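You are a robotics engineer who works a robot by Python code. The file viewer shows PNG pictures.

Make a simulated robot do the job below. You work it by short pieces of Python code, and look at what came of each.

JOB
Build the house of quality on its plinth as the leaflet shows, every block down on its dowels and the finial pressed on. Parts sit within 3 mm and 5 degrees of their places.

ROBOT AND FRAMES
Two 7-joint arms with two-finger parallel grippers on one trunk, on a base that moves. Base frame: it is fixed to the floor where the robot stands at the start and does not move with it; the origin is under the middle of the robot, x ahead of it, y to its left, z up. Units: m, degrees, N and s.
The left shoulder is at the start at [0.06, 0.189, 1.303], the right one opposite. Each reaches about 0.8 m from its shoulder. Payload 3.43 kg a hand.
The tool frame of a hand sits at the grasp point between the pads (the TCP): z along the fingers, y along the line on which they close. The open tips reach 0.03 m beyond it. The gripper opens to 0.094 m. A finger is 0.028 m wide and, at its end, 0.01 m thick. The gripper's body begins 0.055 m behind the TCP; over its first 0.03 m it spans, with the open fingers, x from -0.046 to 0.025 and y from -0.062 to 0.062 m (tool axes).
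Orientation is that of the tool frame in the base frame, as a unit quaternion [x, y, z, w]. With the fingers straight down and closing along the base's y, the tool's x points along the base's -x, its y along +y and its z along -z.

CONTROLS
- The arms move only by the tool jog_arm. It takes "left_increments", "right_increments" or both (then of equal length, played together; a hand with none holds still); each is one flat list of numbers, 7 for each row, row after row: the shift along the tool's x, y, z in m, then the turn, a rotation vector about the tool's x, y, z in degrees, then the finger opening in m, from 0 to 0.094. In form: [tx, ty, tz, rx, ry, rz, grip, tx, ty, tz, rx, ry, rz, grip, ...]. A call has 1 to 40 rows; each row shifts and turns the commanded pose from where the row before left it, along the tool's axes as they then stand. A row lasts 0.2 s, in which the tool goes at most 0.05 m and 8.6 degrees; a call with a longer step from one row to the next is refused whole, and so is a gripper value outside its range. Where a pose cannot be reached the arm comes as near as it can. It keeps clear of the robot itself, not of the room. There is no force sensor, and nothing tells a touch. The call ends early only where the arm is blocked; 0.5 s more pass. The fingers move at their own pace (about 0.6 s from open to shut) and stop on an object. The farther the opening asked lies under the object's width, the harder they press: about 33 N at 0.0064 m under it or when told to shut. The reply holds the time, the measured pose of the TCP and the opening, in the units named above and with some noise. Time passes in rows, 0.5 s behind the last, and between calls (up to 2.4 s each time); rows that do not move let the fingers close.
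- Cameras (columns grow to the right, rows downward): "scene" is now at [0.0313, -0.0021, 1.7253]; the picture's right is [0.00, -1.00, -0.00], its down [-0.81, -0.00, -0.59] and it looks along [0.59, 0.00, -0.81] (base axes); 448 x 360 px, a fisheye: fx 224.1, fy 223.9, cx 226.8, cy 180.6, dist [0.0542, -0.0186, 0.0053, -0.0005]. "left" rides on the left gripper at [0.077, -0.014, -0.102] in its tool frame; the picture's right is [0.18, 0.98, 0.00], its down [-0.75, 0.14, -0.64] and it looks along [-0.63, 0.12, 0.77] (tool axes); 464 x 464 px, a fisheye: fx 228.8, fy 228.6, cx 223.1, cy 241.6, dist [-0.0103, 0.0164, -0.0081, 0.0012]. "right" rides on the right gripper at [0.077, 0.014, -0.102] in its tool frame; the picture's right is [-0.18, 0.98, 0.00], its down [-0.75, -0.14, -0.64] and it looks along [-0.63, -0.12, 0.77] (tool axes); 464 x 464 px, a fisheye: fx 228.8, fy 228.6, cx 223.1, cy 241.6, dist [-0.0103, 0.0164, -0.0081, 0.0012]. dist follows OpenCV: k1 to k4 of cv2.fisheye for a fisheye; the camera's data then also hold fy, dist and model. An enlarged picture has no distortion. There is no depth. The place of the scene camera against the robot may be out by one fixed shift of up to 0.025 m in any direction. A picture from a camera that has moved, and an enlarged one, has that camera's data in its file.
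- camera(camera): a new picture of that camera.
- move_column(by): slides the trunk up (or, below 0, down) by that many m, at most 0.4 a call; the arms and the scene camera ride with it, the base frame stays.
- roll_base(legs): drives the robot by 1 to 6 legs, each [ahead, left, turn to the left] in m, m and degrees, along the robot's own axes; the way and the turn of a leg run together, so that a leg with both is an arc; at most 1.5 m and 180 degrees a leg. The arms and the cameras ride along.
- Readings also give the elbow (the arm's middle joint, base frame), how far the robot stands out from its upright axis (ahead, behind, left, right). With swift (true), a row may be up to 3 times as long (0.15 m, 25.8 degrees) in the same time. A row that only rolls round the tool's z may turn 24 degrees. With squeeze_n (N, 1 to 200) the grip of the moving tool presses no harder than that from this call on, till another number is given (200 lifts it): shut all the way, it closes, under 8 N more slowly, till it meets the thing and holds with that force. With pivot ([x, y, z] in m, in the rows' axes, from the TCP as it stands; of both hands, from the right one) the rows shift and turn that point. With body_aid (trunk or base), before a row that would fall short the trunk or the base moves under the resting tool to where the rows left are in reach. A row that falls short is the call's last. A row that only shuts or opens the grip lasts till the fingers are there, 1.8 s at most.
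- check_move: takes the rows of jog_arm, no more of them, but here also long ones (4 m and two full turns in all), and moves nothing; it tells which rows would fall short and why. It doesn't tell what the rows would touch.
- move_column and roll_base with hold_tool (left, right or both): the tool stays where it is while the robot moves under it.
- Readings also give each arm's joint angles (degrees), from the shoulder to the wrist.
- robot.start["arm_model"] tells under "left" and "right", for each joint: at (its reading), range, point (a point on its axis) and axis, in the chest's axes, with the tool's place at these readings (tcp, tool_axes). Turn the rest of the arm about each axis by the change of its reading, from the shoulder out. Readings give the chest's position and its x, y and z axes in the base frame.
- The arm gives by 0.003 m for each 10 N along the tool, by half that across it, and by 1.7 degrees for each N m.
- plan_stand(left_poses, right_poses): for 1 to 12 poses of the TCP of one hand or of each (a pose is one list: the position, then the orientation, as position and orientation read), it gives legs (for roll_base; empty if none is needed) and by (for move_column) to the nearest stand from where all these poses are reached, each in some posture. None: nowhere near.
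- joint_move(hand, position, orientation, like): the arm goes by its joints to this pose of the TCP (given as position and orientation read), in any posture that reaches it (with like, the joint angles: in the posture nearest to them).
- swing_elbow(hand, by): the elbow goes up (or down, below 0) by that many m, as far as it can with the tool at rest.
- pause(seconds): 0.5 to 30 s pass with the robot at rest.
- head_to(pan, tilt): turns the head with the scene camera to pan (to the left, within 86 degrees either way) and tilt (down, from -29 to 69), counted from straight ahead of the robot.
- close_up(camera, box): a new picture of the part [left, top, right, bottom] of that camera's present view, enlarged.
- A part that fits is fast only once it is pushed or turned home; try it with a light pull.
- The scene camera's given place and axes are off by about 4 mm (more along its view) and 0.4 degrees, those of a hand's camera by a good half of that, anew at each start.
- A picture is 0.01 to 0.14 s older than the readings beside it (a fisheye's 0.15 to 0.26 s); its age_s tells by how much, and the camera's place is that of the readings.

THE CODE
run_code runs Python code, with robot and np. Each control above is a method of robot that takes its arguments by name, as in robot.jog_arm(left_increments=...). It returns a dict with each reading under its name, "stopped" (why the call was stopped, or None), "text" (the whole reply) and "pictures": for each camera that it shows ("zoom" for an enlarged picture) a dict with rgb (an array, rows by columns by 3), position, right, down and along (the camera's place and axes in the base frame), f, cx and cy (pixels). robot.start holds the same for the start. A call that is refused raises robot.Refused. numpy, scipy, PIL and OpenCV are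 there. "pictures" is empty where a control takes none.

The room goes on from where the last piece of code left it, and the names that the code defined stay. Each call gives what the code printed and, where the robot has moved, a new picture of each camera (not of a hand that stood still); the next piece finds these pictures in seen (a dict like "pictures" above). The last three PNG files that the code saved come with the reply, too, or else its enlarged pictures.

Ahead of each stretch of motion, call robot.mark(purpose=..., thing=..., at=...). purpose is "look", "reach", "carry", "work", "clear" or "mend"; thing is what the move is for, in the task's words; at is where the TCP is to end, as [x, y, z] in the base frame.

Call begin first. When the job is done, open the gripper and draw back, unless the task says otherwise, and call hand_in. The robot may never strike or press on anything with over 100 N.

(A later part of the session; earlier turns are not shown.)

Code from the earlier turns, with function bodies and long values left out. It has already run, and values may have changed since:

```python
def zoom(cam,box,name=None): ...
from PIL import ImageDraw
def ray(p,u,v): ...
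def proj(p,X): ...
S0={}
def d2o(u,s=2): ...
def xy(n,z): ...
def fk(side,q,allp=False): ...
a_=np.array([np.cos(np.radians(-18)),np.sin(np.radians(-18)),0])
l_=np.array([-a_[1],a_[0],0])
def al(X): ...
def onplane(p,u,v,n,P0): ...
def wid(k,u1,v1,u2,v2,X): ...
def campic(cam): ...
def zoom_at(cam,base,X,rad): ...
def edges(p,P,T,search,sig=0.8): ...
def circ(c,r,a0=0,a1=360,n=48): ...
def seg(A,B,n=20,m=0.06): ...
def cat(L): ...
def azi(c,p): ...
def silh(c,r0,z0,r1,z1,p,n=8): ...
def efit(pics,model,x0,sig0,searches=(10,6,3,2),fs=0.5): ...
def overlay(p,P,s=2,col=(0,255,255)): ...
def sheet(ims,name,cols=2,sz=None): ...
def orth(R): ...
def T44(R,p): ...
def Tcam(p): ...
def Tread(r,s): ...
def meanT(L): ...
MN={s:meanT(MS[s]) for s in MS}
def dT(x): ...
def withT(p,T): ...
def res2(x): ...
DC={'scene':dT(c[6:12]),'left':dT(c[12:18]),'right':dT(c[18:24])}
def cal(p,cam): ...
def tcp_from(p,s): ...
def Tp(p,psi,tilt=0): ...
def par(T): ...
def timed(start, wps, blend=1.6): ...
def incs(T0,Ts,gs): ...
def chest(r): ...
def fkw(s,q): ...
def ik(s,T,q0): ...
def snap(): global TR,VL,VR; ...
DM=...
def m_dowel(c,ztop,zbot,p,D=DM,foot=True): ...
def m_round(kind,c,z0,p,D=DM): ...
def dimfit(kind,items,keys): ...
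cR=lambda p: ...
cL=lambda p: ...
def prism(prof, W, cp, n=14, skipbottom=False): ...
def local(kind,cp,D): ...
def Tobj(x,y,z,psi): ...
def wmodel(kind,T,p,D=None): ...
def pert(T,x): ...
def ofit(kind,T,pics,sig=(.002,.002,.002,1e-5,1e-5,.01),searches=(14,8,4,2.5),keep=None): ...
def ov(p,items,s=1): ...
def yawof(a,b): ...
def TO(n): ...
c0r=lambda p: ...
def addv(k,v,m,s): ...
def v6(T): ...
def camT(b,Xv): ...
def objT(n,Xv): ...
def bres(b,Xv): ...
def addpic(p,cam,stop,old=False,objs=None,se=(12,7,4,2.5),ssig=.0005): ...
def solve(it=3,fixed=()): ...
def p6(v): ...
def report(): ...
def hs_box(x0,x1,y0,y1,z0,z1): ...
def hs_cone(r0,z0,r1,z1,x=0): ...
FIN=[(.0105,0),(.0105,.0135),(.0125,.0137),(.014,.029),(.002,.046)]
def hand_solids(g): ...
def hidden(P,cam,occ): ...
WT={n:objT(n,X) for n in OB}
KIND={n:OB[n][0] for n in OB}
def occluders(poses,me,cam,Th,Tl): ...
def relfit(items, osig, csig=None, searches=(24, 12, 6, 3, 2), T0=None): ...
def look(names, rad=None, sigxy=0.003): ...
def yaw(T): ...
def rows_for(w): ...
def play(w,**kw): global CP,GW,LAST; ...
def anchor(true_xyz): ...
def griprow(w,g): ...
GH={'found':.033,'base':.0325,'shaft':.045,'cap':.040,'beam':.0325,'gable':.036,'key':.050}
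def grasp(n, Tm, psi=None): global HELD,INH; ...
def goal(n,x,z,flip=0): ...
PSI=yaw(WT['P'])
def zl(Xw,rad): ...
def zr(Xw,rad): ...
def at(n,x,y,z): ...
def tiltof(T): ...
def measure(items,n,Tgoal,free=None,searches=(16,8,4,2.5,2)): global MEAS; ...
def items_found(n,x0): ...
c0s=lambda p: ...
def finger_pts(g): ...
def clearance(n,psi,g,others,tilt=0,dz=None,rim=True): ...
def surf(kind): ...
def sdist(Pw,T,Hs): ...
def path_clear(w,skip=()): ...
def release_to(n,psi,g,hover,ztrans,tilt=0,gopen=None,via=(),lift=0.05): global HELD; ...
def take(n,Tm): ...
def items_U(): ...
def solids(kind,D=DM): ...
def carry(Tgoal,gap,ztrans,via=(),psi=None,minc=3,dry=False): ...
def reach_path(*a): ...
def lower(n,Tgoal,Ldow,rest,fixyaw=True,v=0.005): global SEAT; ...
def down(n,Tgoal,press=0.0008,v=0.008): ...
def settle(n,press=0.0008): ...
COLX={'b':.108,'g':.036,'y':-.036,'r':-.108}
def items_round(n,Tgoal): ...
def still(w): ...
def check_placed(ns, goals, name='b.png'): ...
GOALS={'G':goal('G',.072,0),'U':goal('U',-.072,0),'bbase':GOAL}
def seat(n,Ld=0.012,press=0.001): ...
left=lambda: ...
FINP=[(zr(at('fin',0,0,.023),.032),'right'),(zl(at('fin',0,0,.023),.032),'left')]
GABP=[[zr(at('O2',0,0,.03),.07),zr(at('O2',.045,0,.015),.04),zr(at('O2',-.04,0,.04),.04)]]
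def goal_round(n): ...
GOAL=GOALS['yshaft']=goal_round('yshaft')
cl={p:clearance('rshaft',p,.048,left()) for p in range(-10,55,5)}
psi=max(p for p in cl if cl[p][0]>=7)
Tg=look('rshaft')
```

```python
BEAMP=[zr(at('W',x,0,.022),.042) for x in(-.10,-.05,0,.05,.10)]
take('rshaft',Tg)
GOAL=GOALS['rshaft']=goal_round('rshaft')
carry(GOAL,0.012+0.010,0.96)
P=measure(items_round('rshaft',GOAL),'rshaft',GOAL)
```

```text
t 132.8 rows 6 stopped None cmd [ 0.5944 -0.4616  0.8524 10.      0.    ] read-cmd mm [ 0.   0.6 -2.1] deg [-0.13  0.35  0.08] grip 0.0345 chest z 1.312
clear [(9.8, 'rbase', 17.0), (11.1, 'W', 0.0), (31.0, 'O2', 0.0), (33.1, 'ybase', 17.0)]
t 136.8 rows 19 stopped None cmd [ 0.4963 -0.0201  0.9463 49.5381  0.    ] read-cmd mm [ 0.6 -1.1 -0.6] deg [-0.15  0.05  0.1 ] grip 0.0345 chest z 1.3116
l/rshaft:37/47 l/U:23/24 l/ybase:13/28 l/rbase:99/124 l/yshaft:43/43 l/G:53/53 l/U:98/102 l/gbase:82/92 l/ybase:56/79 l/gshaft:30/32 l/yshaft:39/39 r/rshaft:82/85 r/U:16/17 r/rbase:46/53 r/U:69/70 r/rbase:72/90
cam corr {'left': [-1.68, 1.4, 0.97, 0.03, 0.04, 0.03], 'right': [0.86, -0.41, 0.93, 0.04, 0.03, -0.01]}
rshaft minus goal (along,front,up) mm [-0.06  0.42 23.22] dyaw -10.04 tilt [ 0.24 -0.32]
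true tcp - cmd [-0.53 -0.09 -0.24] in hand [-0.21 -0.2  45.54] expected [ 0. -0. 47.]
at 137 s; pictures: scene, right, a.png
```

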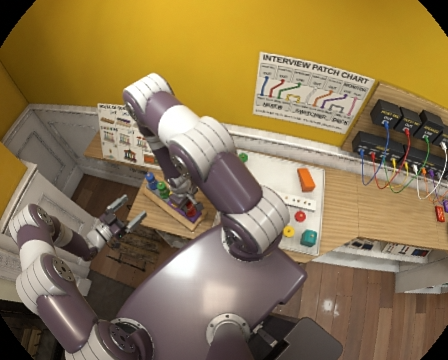

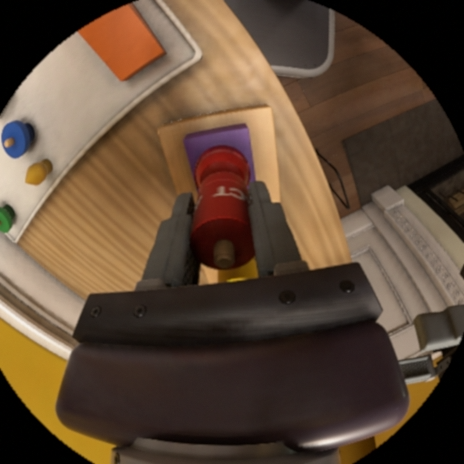

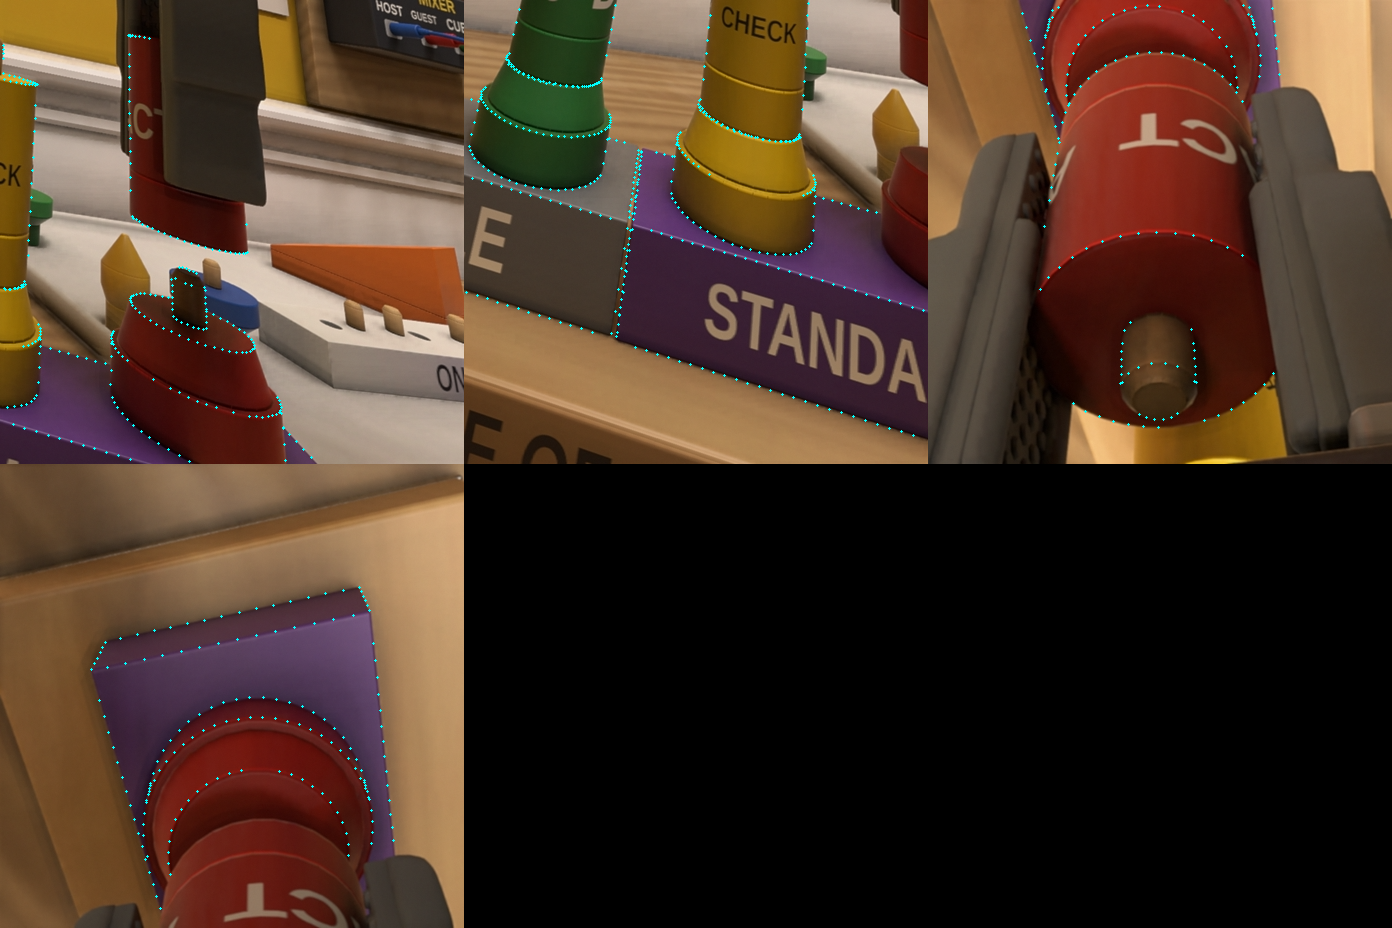

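```python
seat('rshaft')
GH['cap']=0.042
print(clearance('bcap',PSI,.060,left()))
release_to('bcap',PSI,0.060,0.048,0.975,lift=0.068)
check_placed(['rshaft'],[GOALS['rshaft']])
Tg=look('bcap')
```

```text
t 138.5 rows 8 stopped None cmd [ 0.4962 -0.0204  0.9219 49.5381  0.    ] read-cmd mm [-1.  -0.1  0.1] deg [-0.25  0.21 -0.1 ] grip 0.0345 chest z 1.3117
l/rshaft:41/50 l/U:47/47 l/ybase:29/30 l/rbase:72/91 l/yshaft:50/55 l/G:50/52 l/U:92/102 l/gbase:75/93 l/ybase:72/82 l/gshaft:32/32 l/yshaft:39/40 r/rshaft:80/85 r/rbase:52/57 r/U:32/42 r/rbase:62/76
cam corr {'left': [-1.44, 0.93, 0.9, -0.0, 0.06, 0.06], 'right': [0.13, -0.33, -0.27, 0.03, -0.03, 0.01]}
rshaft minus goal (along,front,up) mm [-0.1   0.28  0.08] dyaw -10.04 tilt [ 0.29 -0.12]
true tcp - cmd [-0.39  0.25  1.13] in hand [-0.2  -0.17 45.59] expected [ 0. -0. 47.]
(17.0, 'fin')
clear [(6.3, 'rshaft', 2.7), (14.7, 'rbase', 0.0), (24.3, 'bcap', 13.3), (28.7, 'P', 0.0)]
t 139.3 rows 1 stopped None cmd [ 0.4958 -0.0202  0.922  49.5381  0.    ] read-cmd mm [ 1.2 -0.1  0.9] deg [-0.1   0.05  0.1 ] grip 0.0519 chest z 1.3116
t 142.6 rows 16 stopped None cmd [ 0.6071 -0.2544  0.8954 49.5381  0.    ] read-cmd mm [ 1.6 -0.3 -1. ] deg [ 0.41  0.21 -0.1 ] grip 0.0606 chest z 1.3122
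placed rshaft [0.06 0.52 0.31] tilt [0.22 0.36] dyaw 
l/U:60/61 l/ybase:32/34 l/rbase:67/88 l/yshaft:51/53 l/rshaft:121/126 l/G:57/59 l/U:93/104 l/gbase:80/93 l/ybase:73/83 l/gshaft:28/28 l/yshaft:36/36
bcap r/bcap:101/122 shift [-0.17  0.77  0.63] yaw -0.0
at 143 s; pictures: scene, right, b.png, a.png
```

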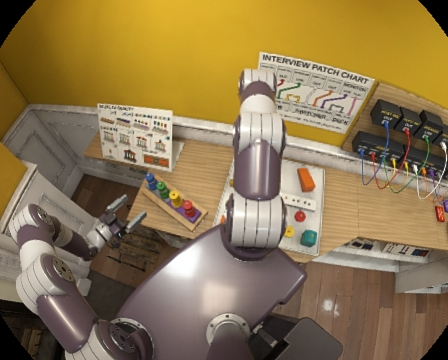

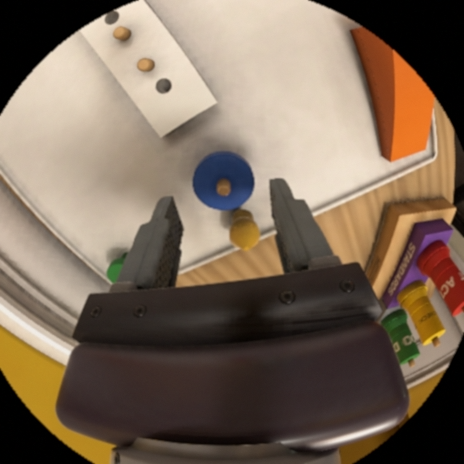

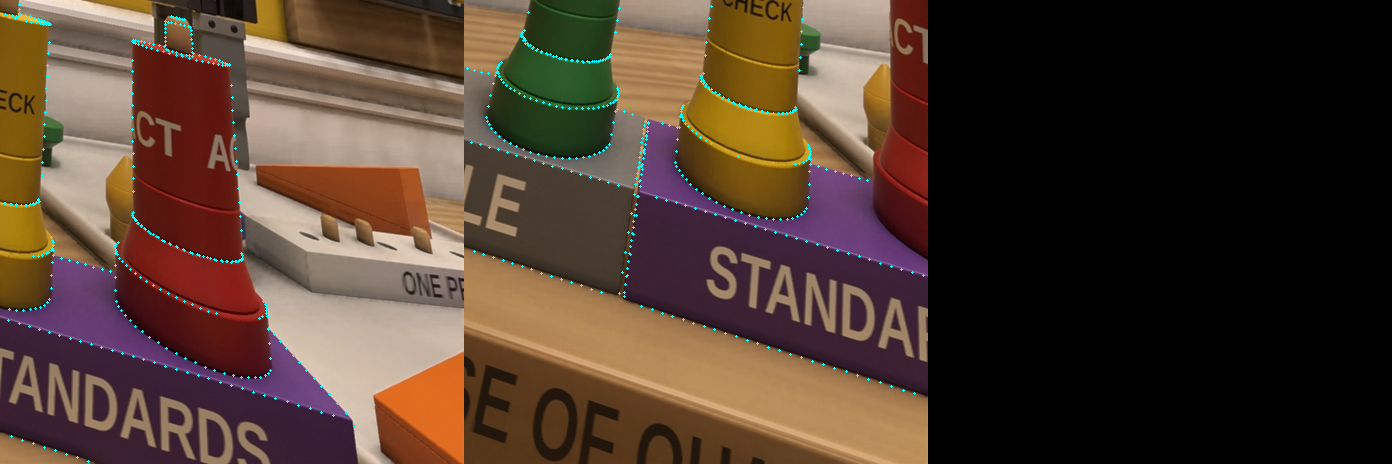

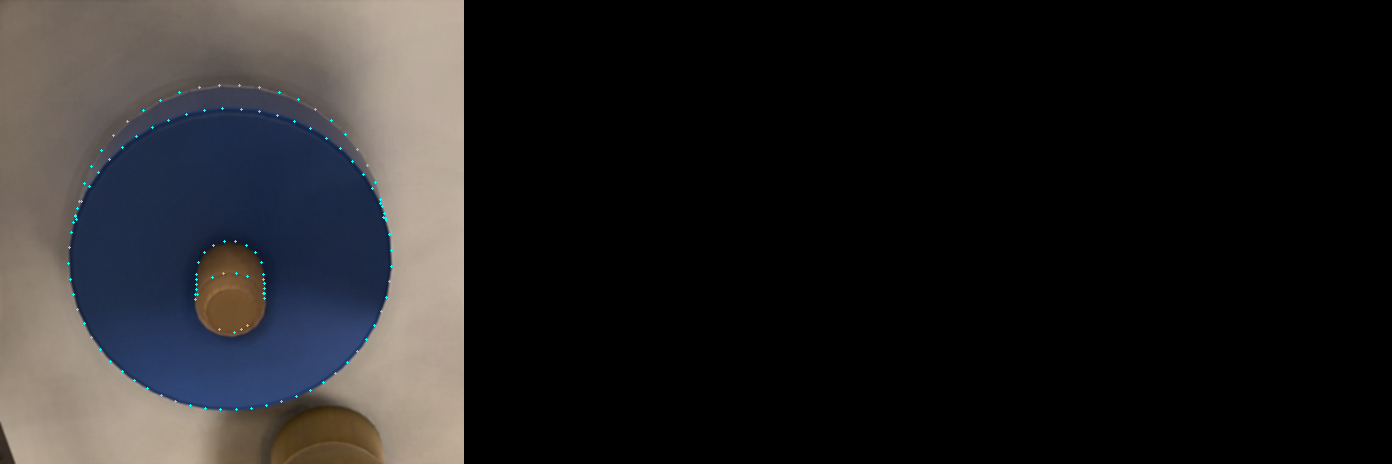

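```python
FINP.append((zr(at('fin',0,0,.023),.032),'right'))
_local=local
def local(kind,cp,D):
    if kind=='fin':
        p={'position':cp};a=azi(np.zeros(3),p);L=[]
        for i in(0,2,3): L.append(silh([0,0],*FIN[i],*FIN[i+1],p,10))
        L+=[circ([0,0,0],FIN[0][0],a-80,a+80,16),circ([0,0,FIN[3][1]],FIN[3][0],a-80,a+80,16),circ([0,0,FIN[4][1]],FIN[4][0],0,360,10),circ([0,0,FIN[2][1]],FIN[2][0],a-80,a+80,12)]
        P,T=cat(L);return P,T,np.ones(len(P),bool)
    P,T,V=_local(kind,cp,D)
    if kind=='cap':
        a=azi(np.zeros(3),{'position':cp})
        P2,T2=cat([silh([0,0],D['cRs'],0,D['cRs'],.012,{'position':cp},8),circ([0,0,0],D['cRs'],a+55,a+80,4),circ([0,0,0],D['cRs'],a-80,a-55,4)])
        return np.vstack([P,P2]),np.vstack([T,T2]),np.r_[V,np.ones(len(P2),bool)]
    return P,T,V
take('bcap',Tg)
GOAL=GOALS['bcap']=goal_round('bcap')
carry(GOAL,0.012+0.010,1.01)
P=measure(items_round('bcap',GOAL),'bcap',GOAL)
```

```text
t 144.3 rows 5 stopped None cmd [ 0.6071 -0.2544  0.8474 49.5381  0.    ] read-cmd mm [ 0.2 -1.  -1.7] deg [ 0.26  0.1  -0.05] grip 0.046 chest z 1.3122
clear [(8.6, 'fin', 0.3), (9.8, 'bshaft', 17.0), (23.6, 'W', 0.0), (27.7, 'gshaft', 13.3)]
t 148.2 rows 19 stopped None cmd [ 0.6362  0.1442  0.9974 49.5381  0.    ] read-cmd mm [-0.3  0.3  1.1] deg [ 0.26  0.06 -0.15] grip 0.046 chest z 1.3125
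l/bcap:41/59 l/bshaft:76/84 l/gshaft:6/6 l/G:7/8 l/U:3/3 l/gbase:42/64 l/ybase:22/28 l/gshaft:111/122 l/yshaft:75/88 r/bcap:85/100 r/G:17/17 r/bbase:11/13 r/bshaft:39/56 r/G:54/54 r/U:5/7 r/gbase:39/42 r/gshaft:58/88
cam corr {'left': [-1.65, 1.41, 0.87, -0.02, 0.04, 0.01], 'right': [0.4, 0.94, 0.7, -0.08, -0.18, -0.01]}
bcap minus goal (along,front,up) mm [ 0.44  1.26 24.25] dyaw -49.59 tilt [0.27 0.01]
true tcp - cmd [-1.66  0.3   1.46] in hand [-1.16 -0.1  41.22] expected [ 0.  0. 42.]
at 148 s; pictures: scene, right, a.png
```

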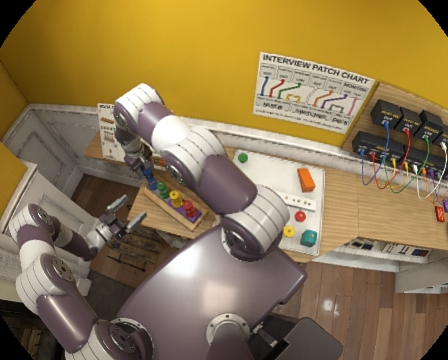

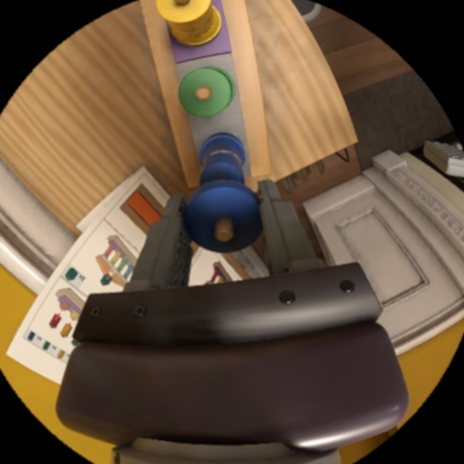

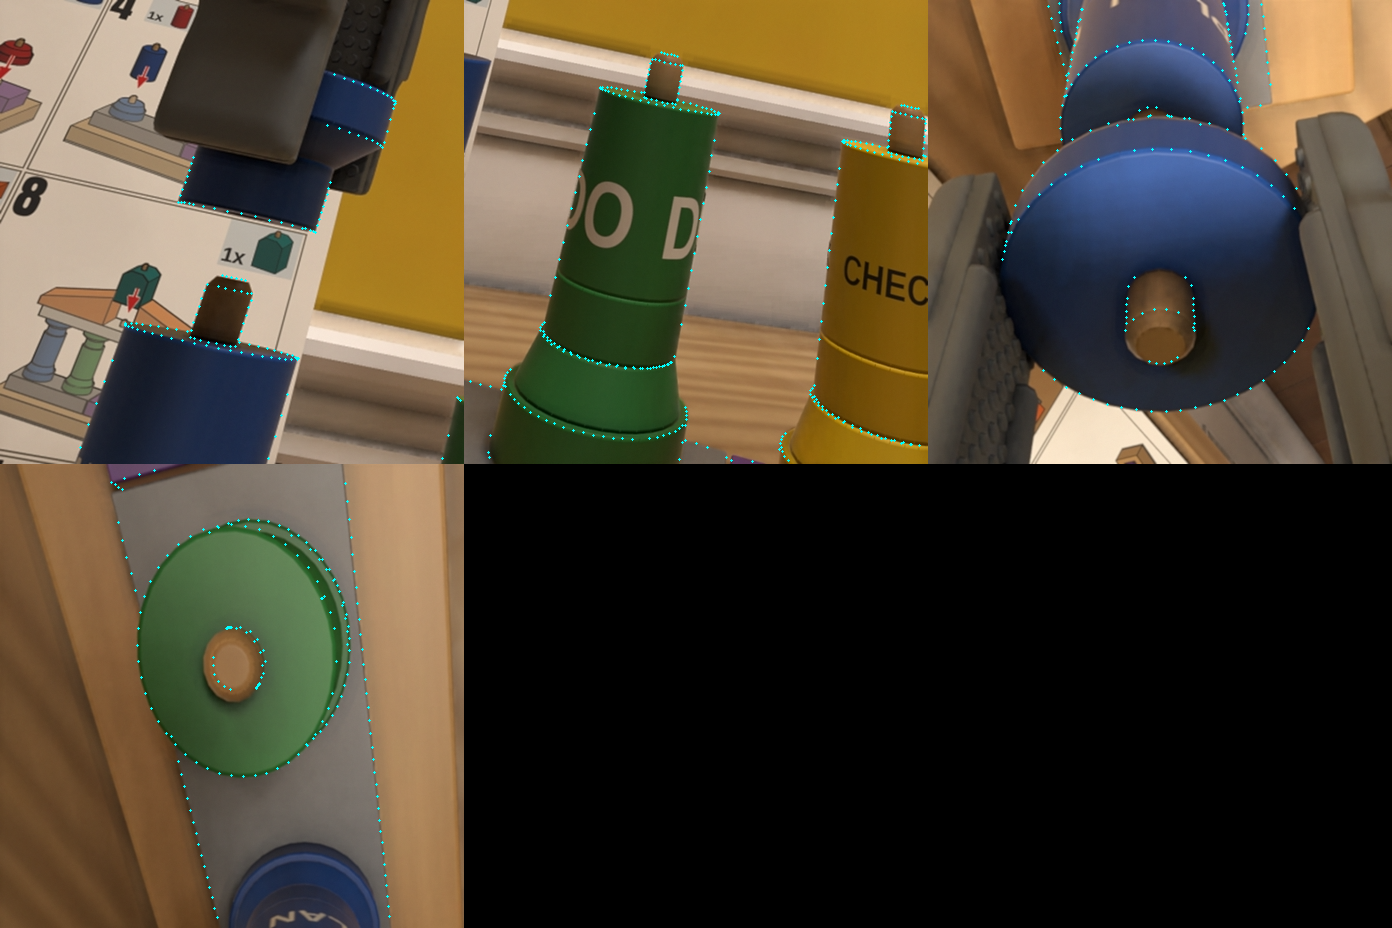

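```python
seat('bcap')
zw=zl(0.92*a_+0.10*l_+[0,0,.9],.09);overlay(zw,None,2).rotate(180).save('b.png')
q=c0s(S0['sW']);overlay(q,np.array([0.896*a_+t*l_+[0,0,z] for t in np.linspace(-.1,.2,10) for z in(.8,.9)]),2).save('c.png')
```

```text
t 150.1 rows 9 stopped None cmd [ 0.6352  0.1433  0.9736 49.5381  0.    ] read-cmd mm [1.7 0.2 0.2] deg [ 0.26  0.16 -0.2 ] grip 0.046 chest z 1.3126
l/bcap:45/59 l/bshaft:26/31 l/gshaft:3/4 l/G:7/8 l/U:3/3 l/gbase:41/66 l/ybase:25/27 l/gshaft:111/122 l/yshaft:72/86 r/bcap:80/103 r/G:22/22 r/bbase:21/28 r/bshaft:20/34 r/G:54/56 r/U:13/13 r/gbase:30/31 r/gshaft:43/74
cam corr {'left': [-1.59, 1.06, 0.97, 0.0, 0.02, -0.02], 'right': [0.22, 0.73, -0.31, -0.02, -0.08, -0.05]}
bcap minus goal (along,front,up) mm [ 1.14  0.2  -0.15] dyaw -49.58 tilt [ 0.34 -0.14]
true tcp - cmd [0.69 0.99 0.74] in hand [-1.1  -0.02 41.11] expected [ 0.  0. 42.]
at 150 s; pictures: scene, right, a.png, b.png, c.png
```

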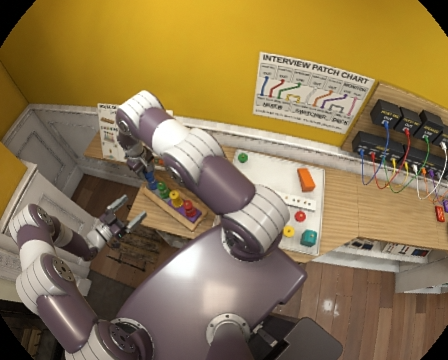

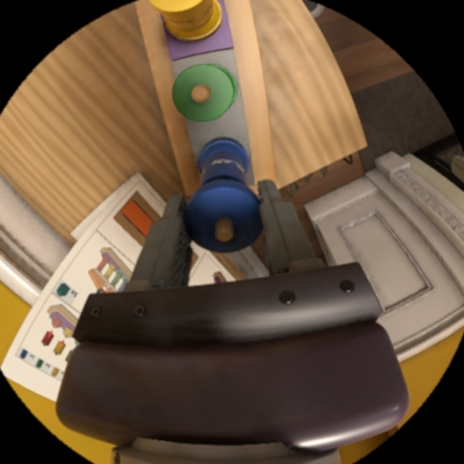

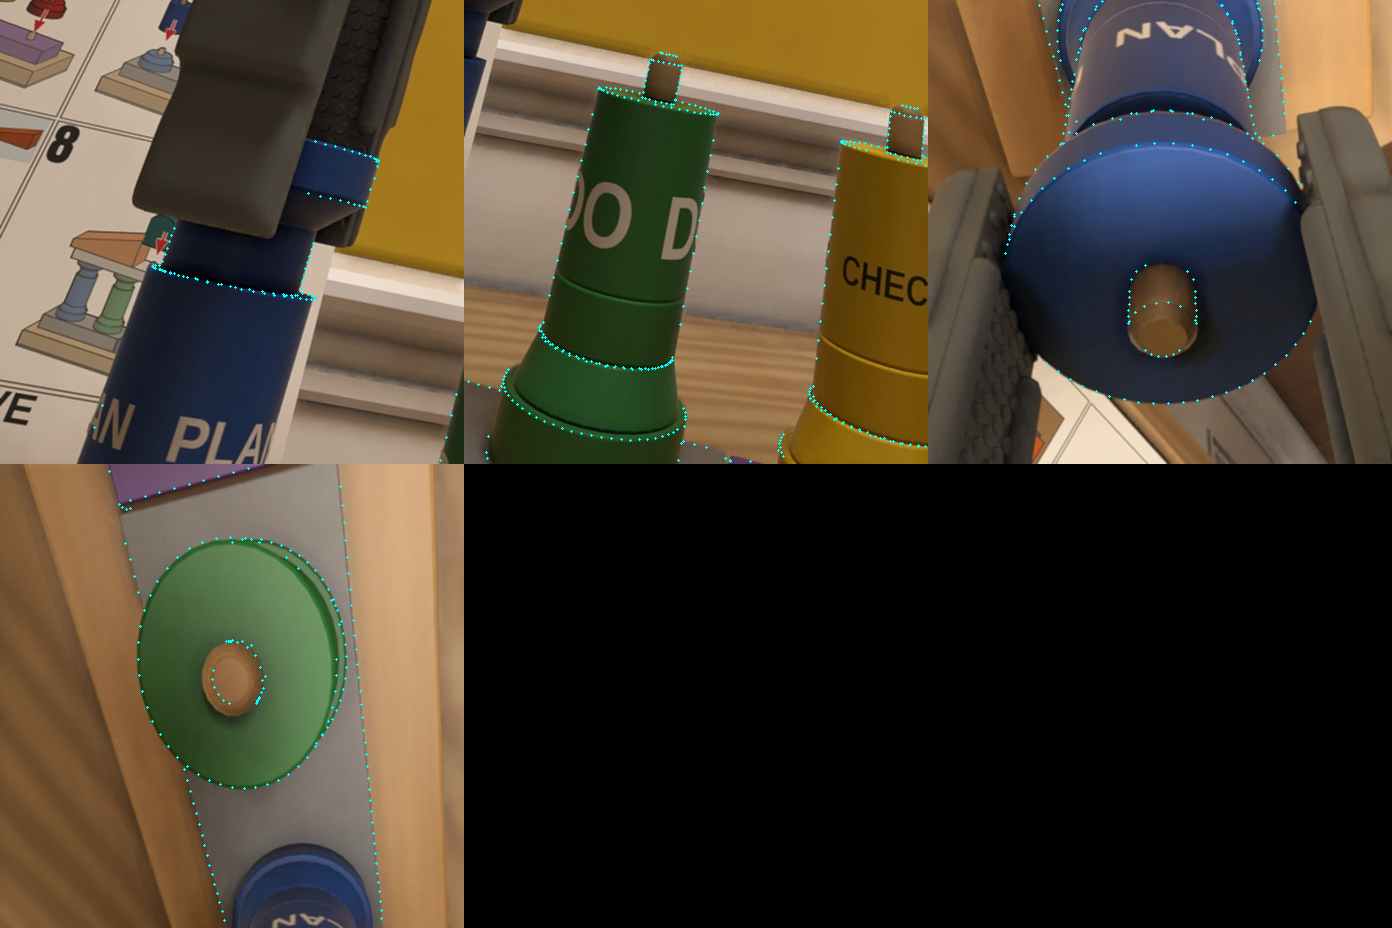

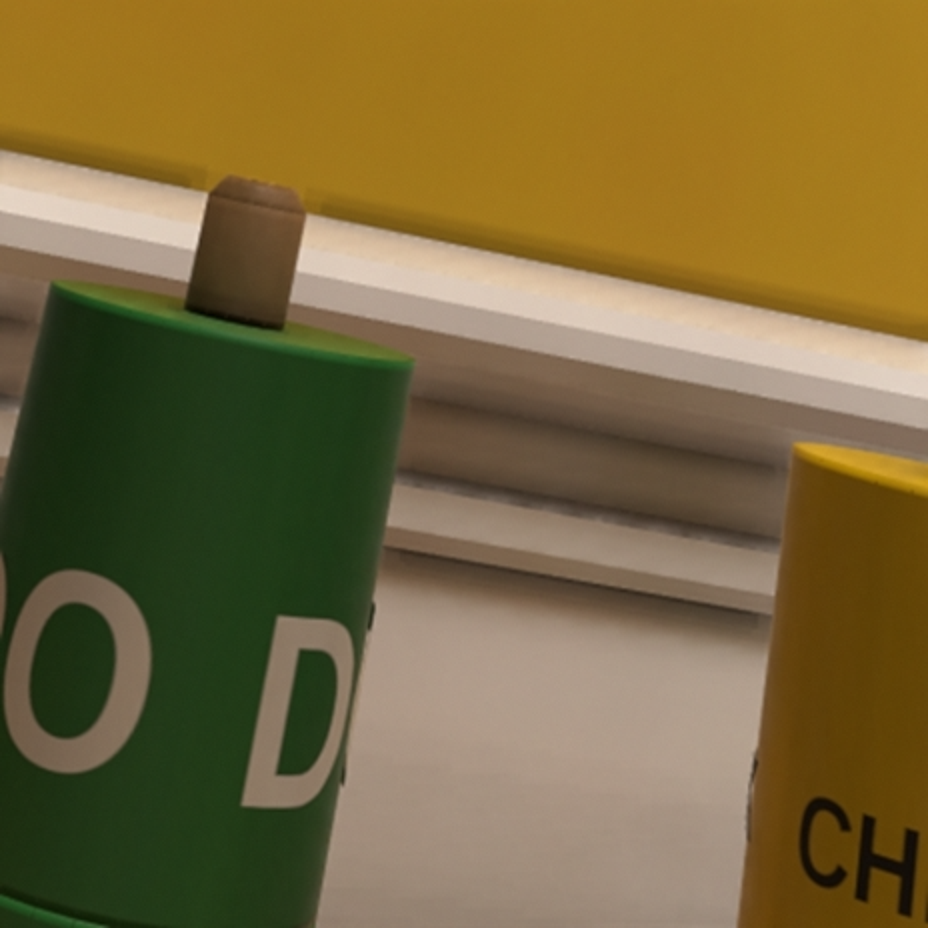

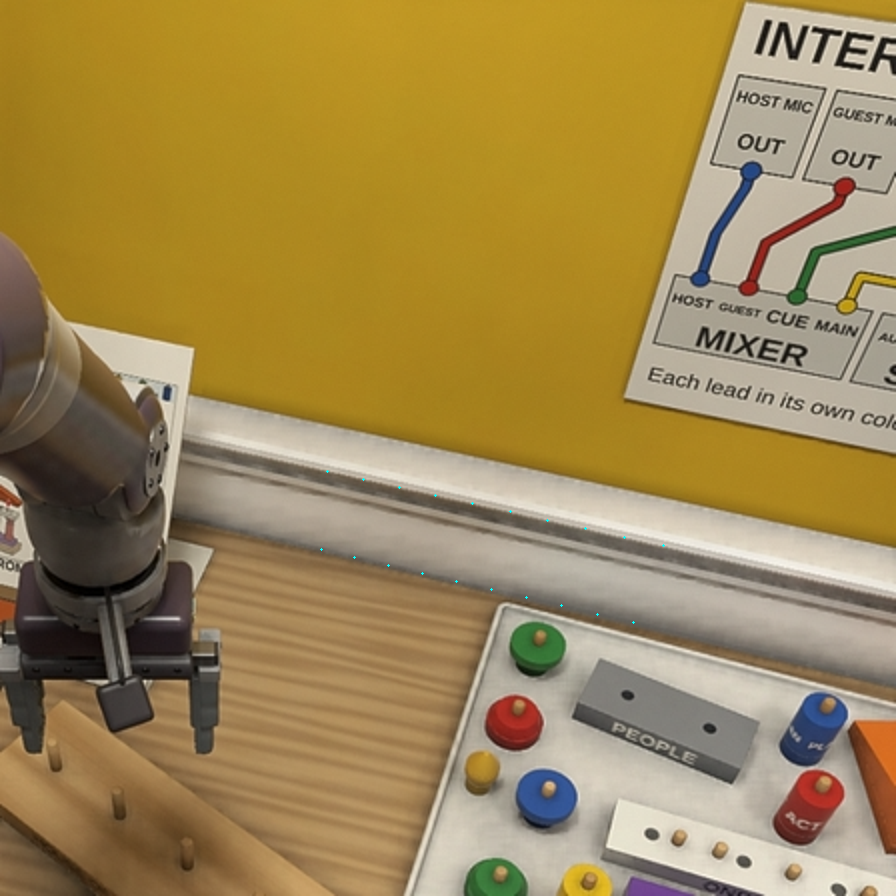

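```python
print(clearance('gcap',70,.058,left()))
release_to('gcap',70,0.058,0.048,1.0,lift=0.05)
check_placed(['bcap','bshaft','bbase'],[goal('',.108,z) for z in(.104,.048,.024)])
Tg=look('gcap')
```

```text
(12.4, 'rim')
clear [(4.4, 'bcap', 0.7), (13.7, 'bshaft', 0.0), (23.7, 'gcap', 17.7), (42.6, 'gshaft', 2.3)]
t 150.9 rows 1 stopped None cmd [ 0.6359  0.1443  0.9734 49.5381  0.    ] read-cmd mm [ 0.9 -0.8  1.3] deg [ 0.26  0.06 -0.15] grip 0.0642 chest z 1.3125
t 155.2 rows 20 stopped None cmd [ 0.7664 -0.2696  0.8954 70.      0.    ] read-cmd mm [ 2.5 -2.3 -0.8] deg [-0.11  0.35 -0.1 ] grip 0.059 chest z 1.3125
placed bcap [0.86 0.55 0.04] tilt [-0.03 -0.15] dyaw 
placed bshaft [0.25 0.61 0.34] tilt [ 0.12 -0.17] dyaw 
placed bbase [0.05 0.29 0.32] tilt [-0.08  0.07] dyaw 
l/bshaft:48/51 l/gshaft:15/16 l/bcap:110/122 l/G:52/54 l/bbase:74/90 l/gbase:33/45 l/bshaft:71/77 l/gshaft:21/23 l/bcap:36/39 l/G:93/93 l/bbase:76/91 l/gbase:38/48 l/bshaft:44/47 l/gshaft:20/20 l/G:26/26 l/U:10/15 l/gbase:72/92 l/ybase:33/35 l/gshaft:114/125 l/yshaft:61/80
gcap r/gcap:102/124 shift [-0.89  0.26  0.46] yaw -0.0
at 155 s; pictures: scene, right, b.png, a.png
```

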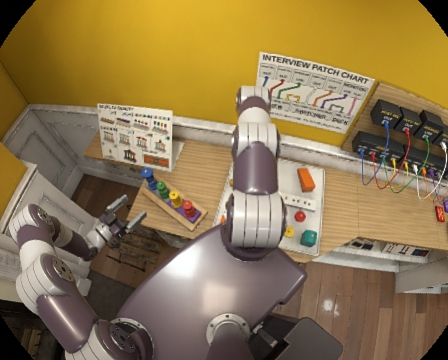

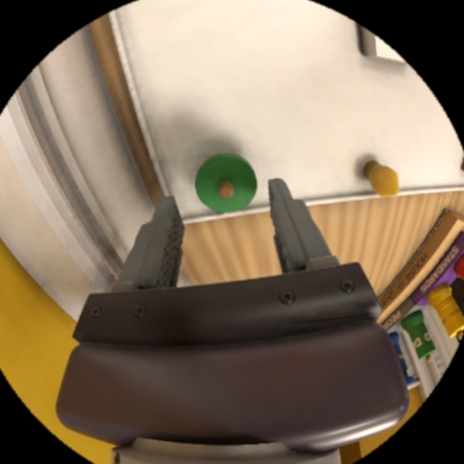

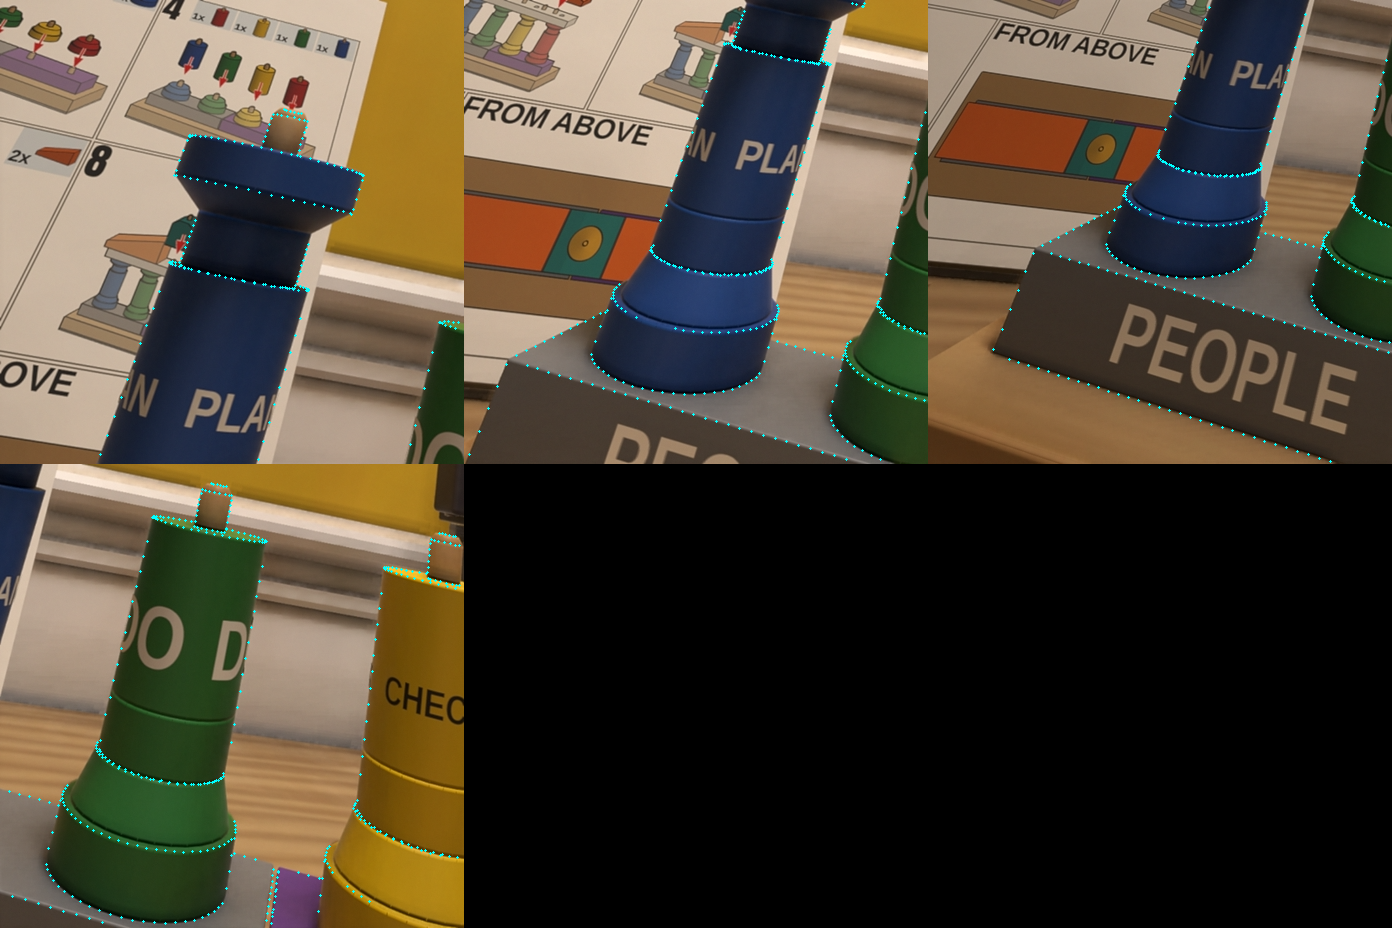

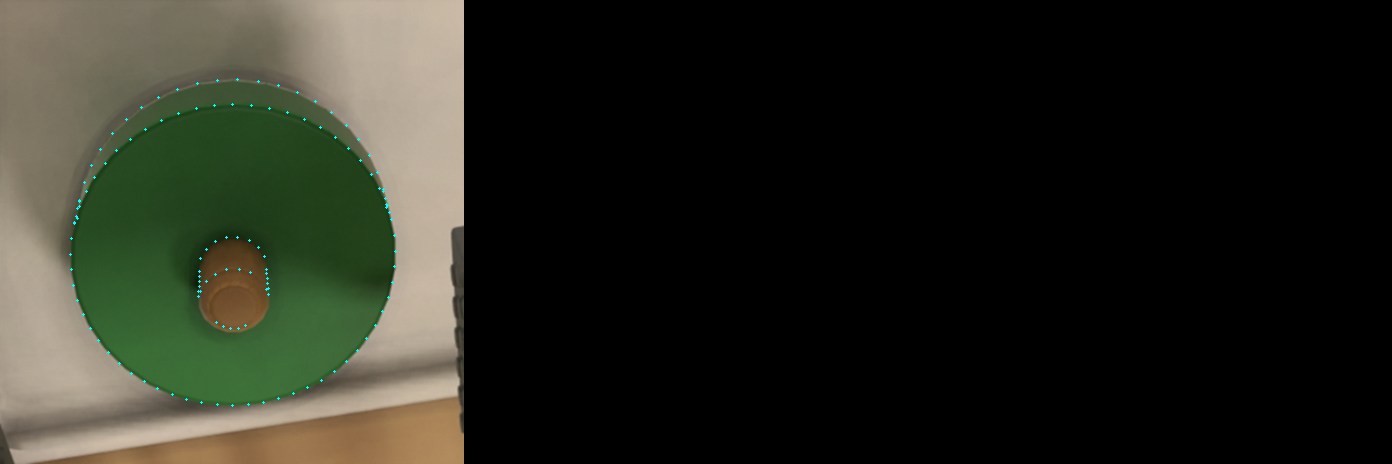

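```python
zz=cR(zoom('right',[10,60,170,260]))
im=overlay(zz,np.array([0.896*a_+t*l_+[0,0,.92] for t in np.linspace(-.12,.1,23)]),2);d=ImageDraw.Draw(im)
for u,v in (proj(zz,np.array([0.875*a_+t*l_+[0,0,.92] for t in np.linspace(-.12,.1,23)]))+.5)*2: d.ellipse([u-2,v-2,u+2,v+2],fill=(255,0,0))
im.save('a.png');print(al(TR[:3,3]),al(zz['position']))
```

```text
[ 0.813 -0.021  0.895] [ 0.797 -0.097  0.993]
at 155 s; pictures: a.png
```

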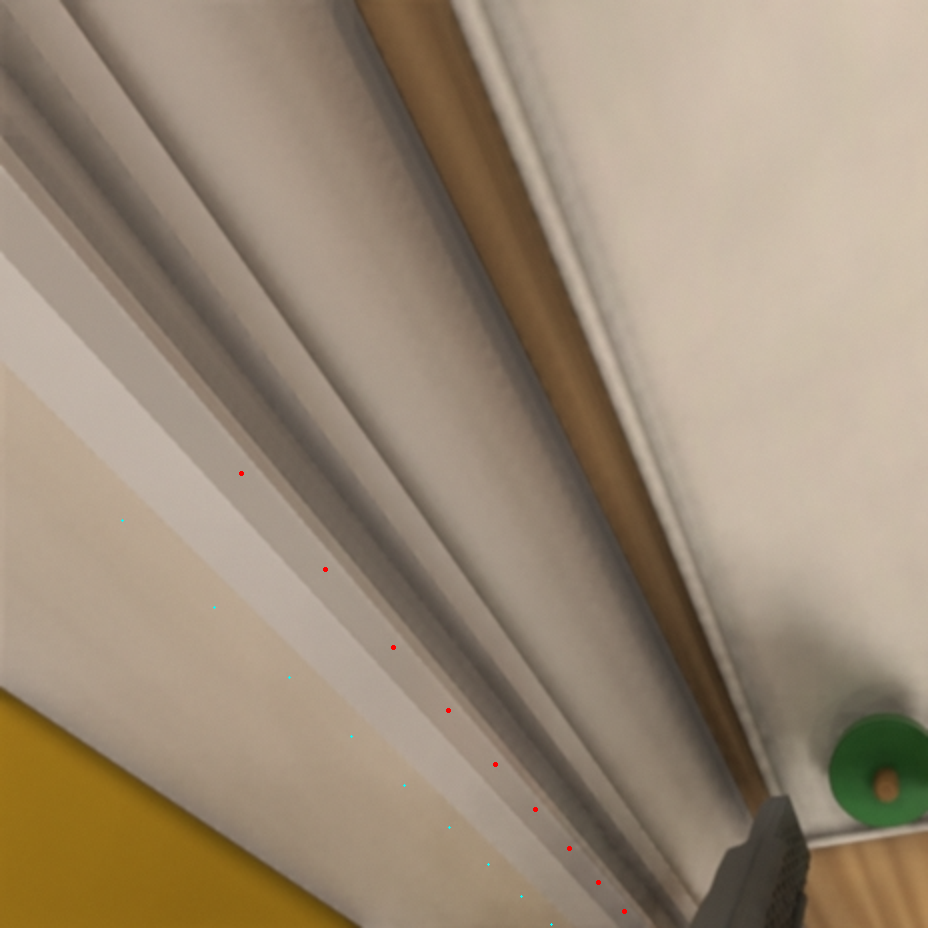

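```python
def az2(p,u,v): o,d=ray(p,d2o(u),d2o(v));return np.array([o@a_,o[2]]),np.array([d@a_,d[2]])
for (u1,v1),(u2,v2) in[((200,468),(600,325)),((200,390),(600,360)),((100,755),(600,272))]:
    o1,d1=az2(zz,u1,v1);o2,d2=az2(zw,927-u2,927-v2);t=np.linalg.solve(np.c_[d1,-d2],o2-o1);print(o1+t[0]*d1)
```

```text
[0.8733 0.9255]
[0.8726 0.9188]
[0.9148 0.935 ]
at 155 s; pictures: none, as the robot has not moved
```

```python
q=withT(VR,MN['right']@DC['right'])
for u,v in[(56,400),(72,350),(76,335),(90,295),(409,398),(392,335),(382,310),(362,266)]:
    print((u,v),(onplane(q,u,v,[1,0,0],np.array([.024,0,0]))*1000).round(1))
zh=zl(TR[:3,3]+[0,0,.06],.11);Pb=np.array([[x,y,z] for x in(-.046,.025) for y in(-.05,.05) for z in(-.055,-.07,-.085,-.1)])@TR[:3,:3].T+TR[:3,3]
overlay(zh,Pb,2).rotate(180).save('a.png')
```

```text
(56, 400) [ 24.  -45.  -96.2]
(72, 350) [ 24.  -44.6 -78.5]
(76, 335) [ 24.  -45.2 -72.9]
(90, 295) [ 24.  -46.2 -55.7]
(409, 398) [ 24.   45.  -98.4]
(392, 335) [ 24.   46.3 -81.4]
(382, 310) [ 24.   46.5 -73.6]
(362, 266) [ 24.   47.1 -57.2]
at 155 s; pictures: a.png
```

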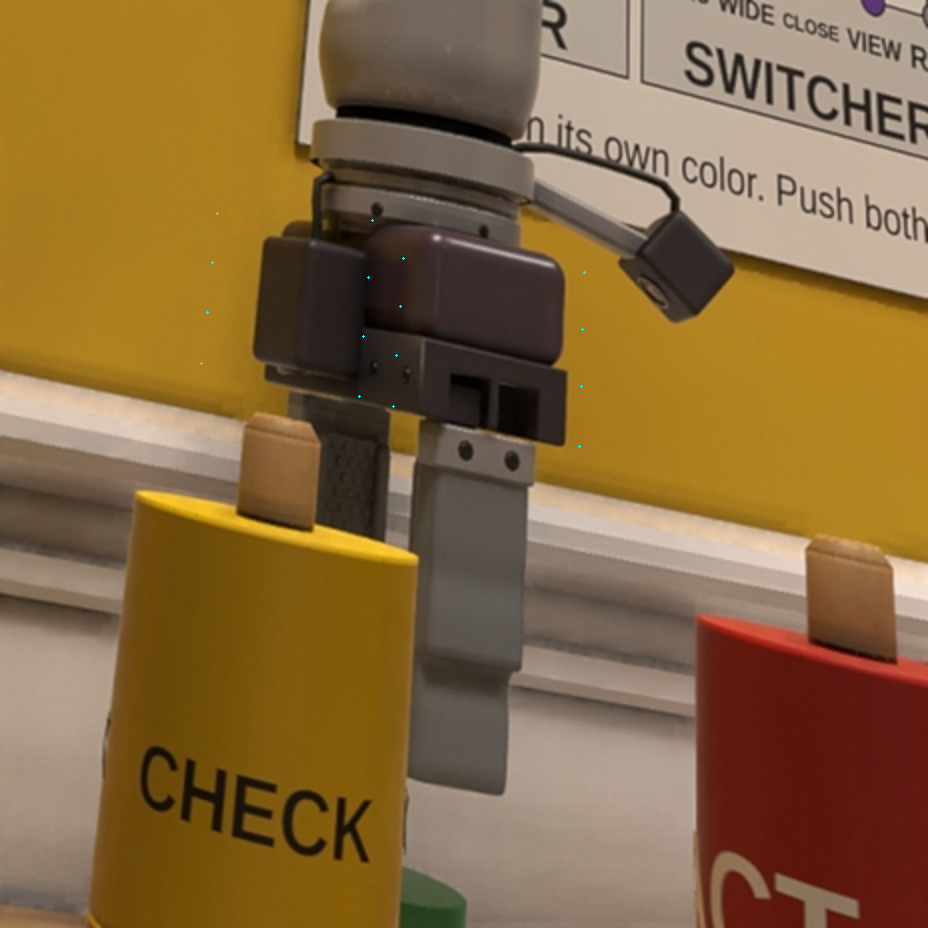

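```python
take('gcap',Tg)
GOAL=GOALS['gcap']=goal_round('gcap')
carry(GOAL,0.012+0.010,1.01)
P=measure(items_round('gcap',GOAL),'gcap',GOAL)
```

```text
t 156.7 rows 5 stopped None cmd [ 0.7664 -0.2696  0.8474 70.      0.    ] read-cmd mm [ 0.8  0.3 -1. ] deg [-0.2   0.35 -0.1 ] grip 0.0467 chest z 1.3125
clear [(9.8, 'gshaft', 17.0), (17.0, 'bcap', 15.0), (36.4, 'yshaft', 14.7), (39.7, 'bshaft', 16.0)]
t 160.6 rows 19 stopped None cmd [ 0.5888  0.0899  0.9975 49.5381  0.    ] read-cmd mm [-0.7  1.8  0.6] deg [-0.15  0.1  -0.05] grip 0.0467 chest z 1.313
l/gcap:62/65 l/gshaft:74/82 l/bcap:15/16 l/U:11/13 l/ybase:51/66 l/rbase:29/40 l/yshaft:103/126 l/rshaft:113/124 r/gcap:86/107 r/G:19/21 r/gbase:9/10 r/gshaft:41/55 r/G:36/39 r/U:31/46 r/ybase:14/23 r/yshaft:110/111
cam corr {'left': [-1.26, 0.93, 0.6, -0.03, 0.02, 0.04], 'right': [-0.08, 0.52, 0.27, -0.09, -0.04, 0.03]}
gcap minus goal (along,front,up) mm [ 0.72  3.42 23.65] dyaw -70.06 tilt [ 0.31 -0.18]
true tcp - cmd [-2.12  2.96  1.28] in hand [ 0.17  0.06 41.62] expected [ 0.  0. 42.]
at 161 s; pictures: scene, right, a.png
```

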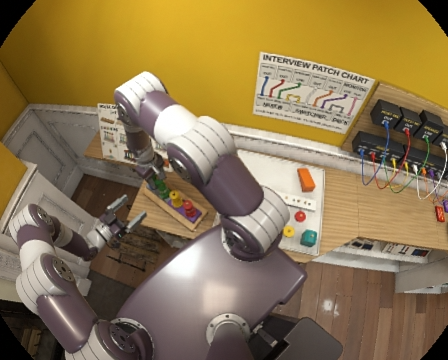

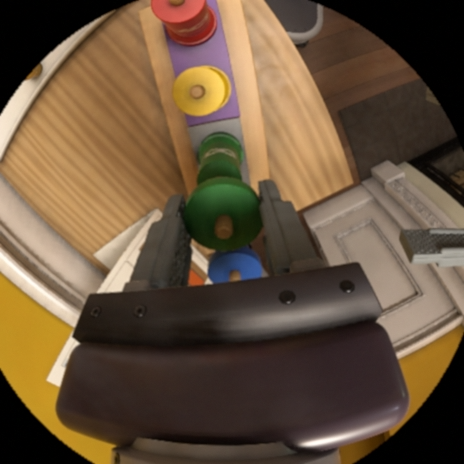

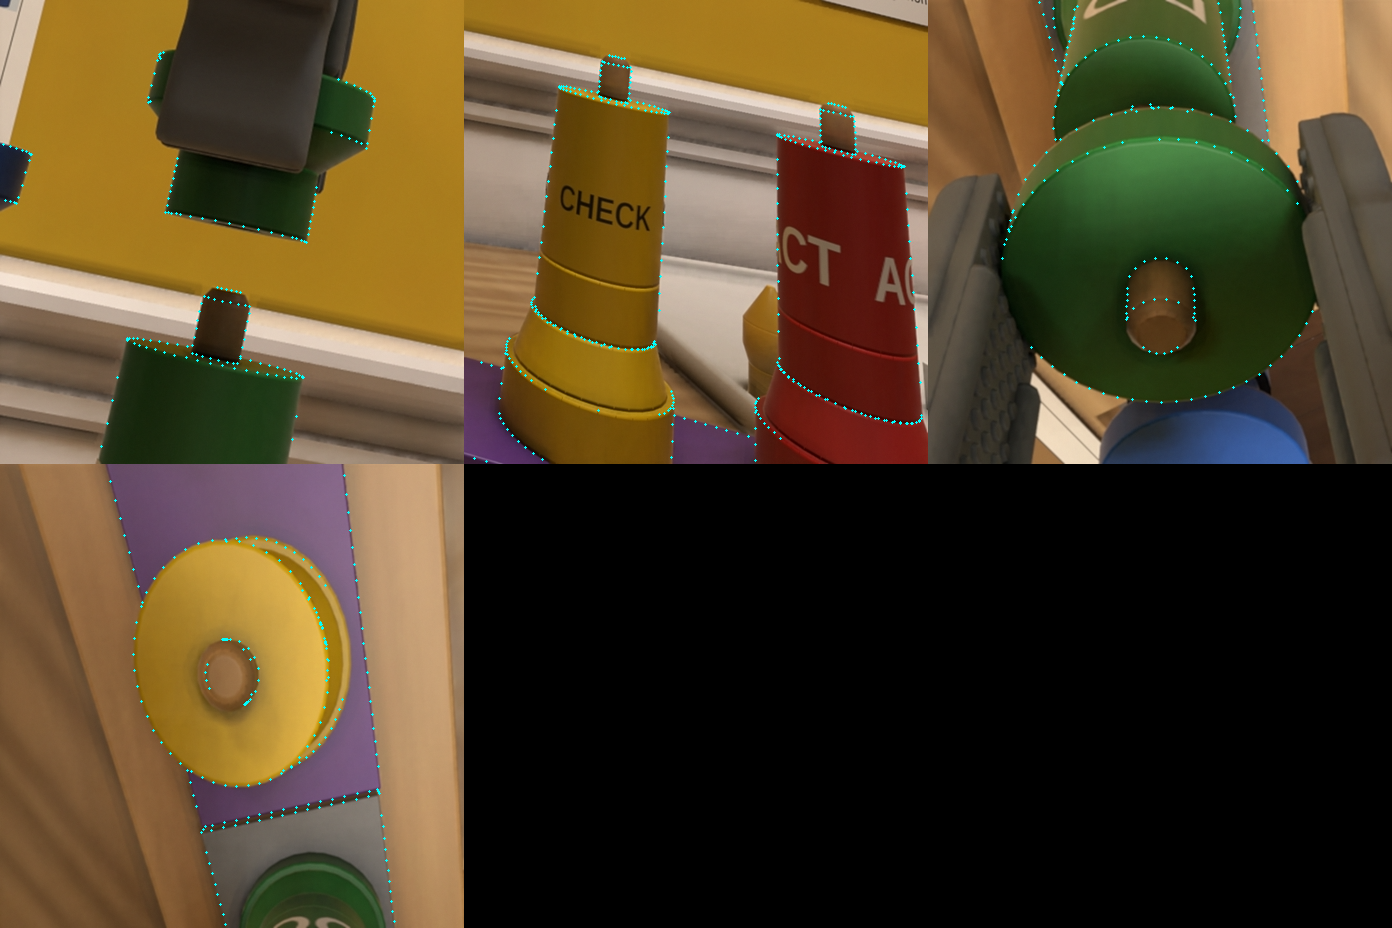

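```python
seat('gcap')
release_to('ycap',PSI,0.060,0.048,1.0,lift=0.05)
check_placed(['gcap','gshaft'],[goal('',.036,z) for z in(.104,.048)])
Tg=look('ycap')
KEYP=[[zr(at('key',0,0,.04),.05)]]
```

```text
t 162.5 rows 9 stopped None cmd [ 0.5888  0.0901  0.9741 49.5381  0.    ] read-cmd mm [ 1.6 -2.4  0. ] deg [0.   0.15 0.06] grip 0.0467 chest z 1.3131
l/gcap:57/62 l/gshaft:32/37 l/bcap:20/22 l/U:11/12 l/ybase:47/65 l/rbase:29/40 l/yshaft:97/124 l/rshaft:114/123 r/gcap:81/107 r/G:28/29 r/gbase:26/27 r/gshaft:17/24 r/G:38/41 r/U:45/48 r/ybase:7/17 r/yshaft:75/85
cam corr {'left': [-1.37, 1.07, 0.68, -0.03, 0.03, 0.03], 'right': [-0.33, 0.61, -0.7, -0.09, -0.09, -0.01]}
gcap minus goal (along,front,up) mm [-0.51 -1.22 -0.14] dyaw -70.06 tilt [ 0.34 -0.16]
true tcp - cmd [ 0.61 -1.16  0.87] in hand [ 0.27 -0.06 41.64] expected [ 0.  0. 42.]
Traceback (most recent call last):
  File "code64", line 2, in <module>
    seat('gcap')
    ~~~~^^^^^^^^
  File "code42", line 6, in seat
    assert abs(d[2])<1.6 and np.hypot(d[0],d[1])<1.3 and np.abs(tiltof(P[n])).max()<2.5,'not seated'
           ^^^^^^^^^^^^^^^^^^^^^^^^^^^^^^^^^^^^^^^^^^^^^^^^^^^^^^^^^^^^^^^^^^^^^^^^^^^^
AssertionError: not seated
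at 163 s; pictures: scene, right, a.png
```

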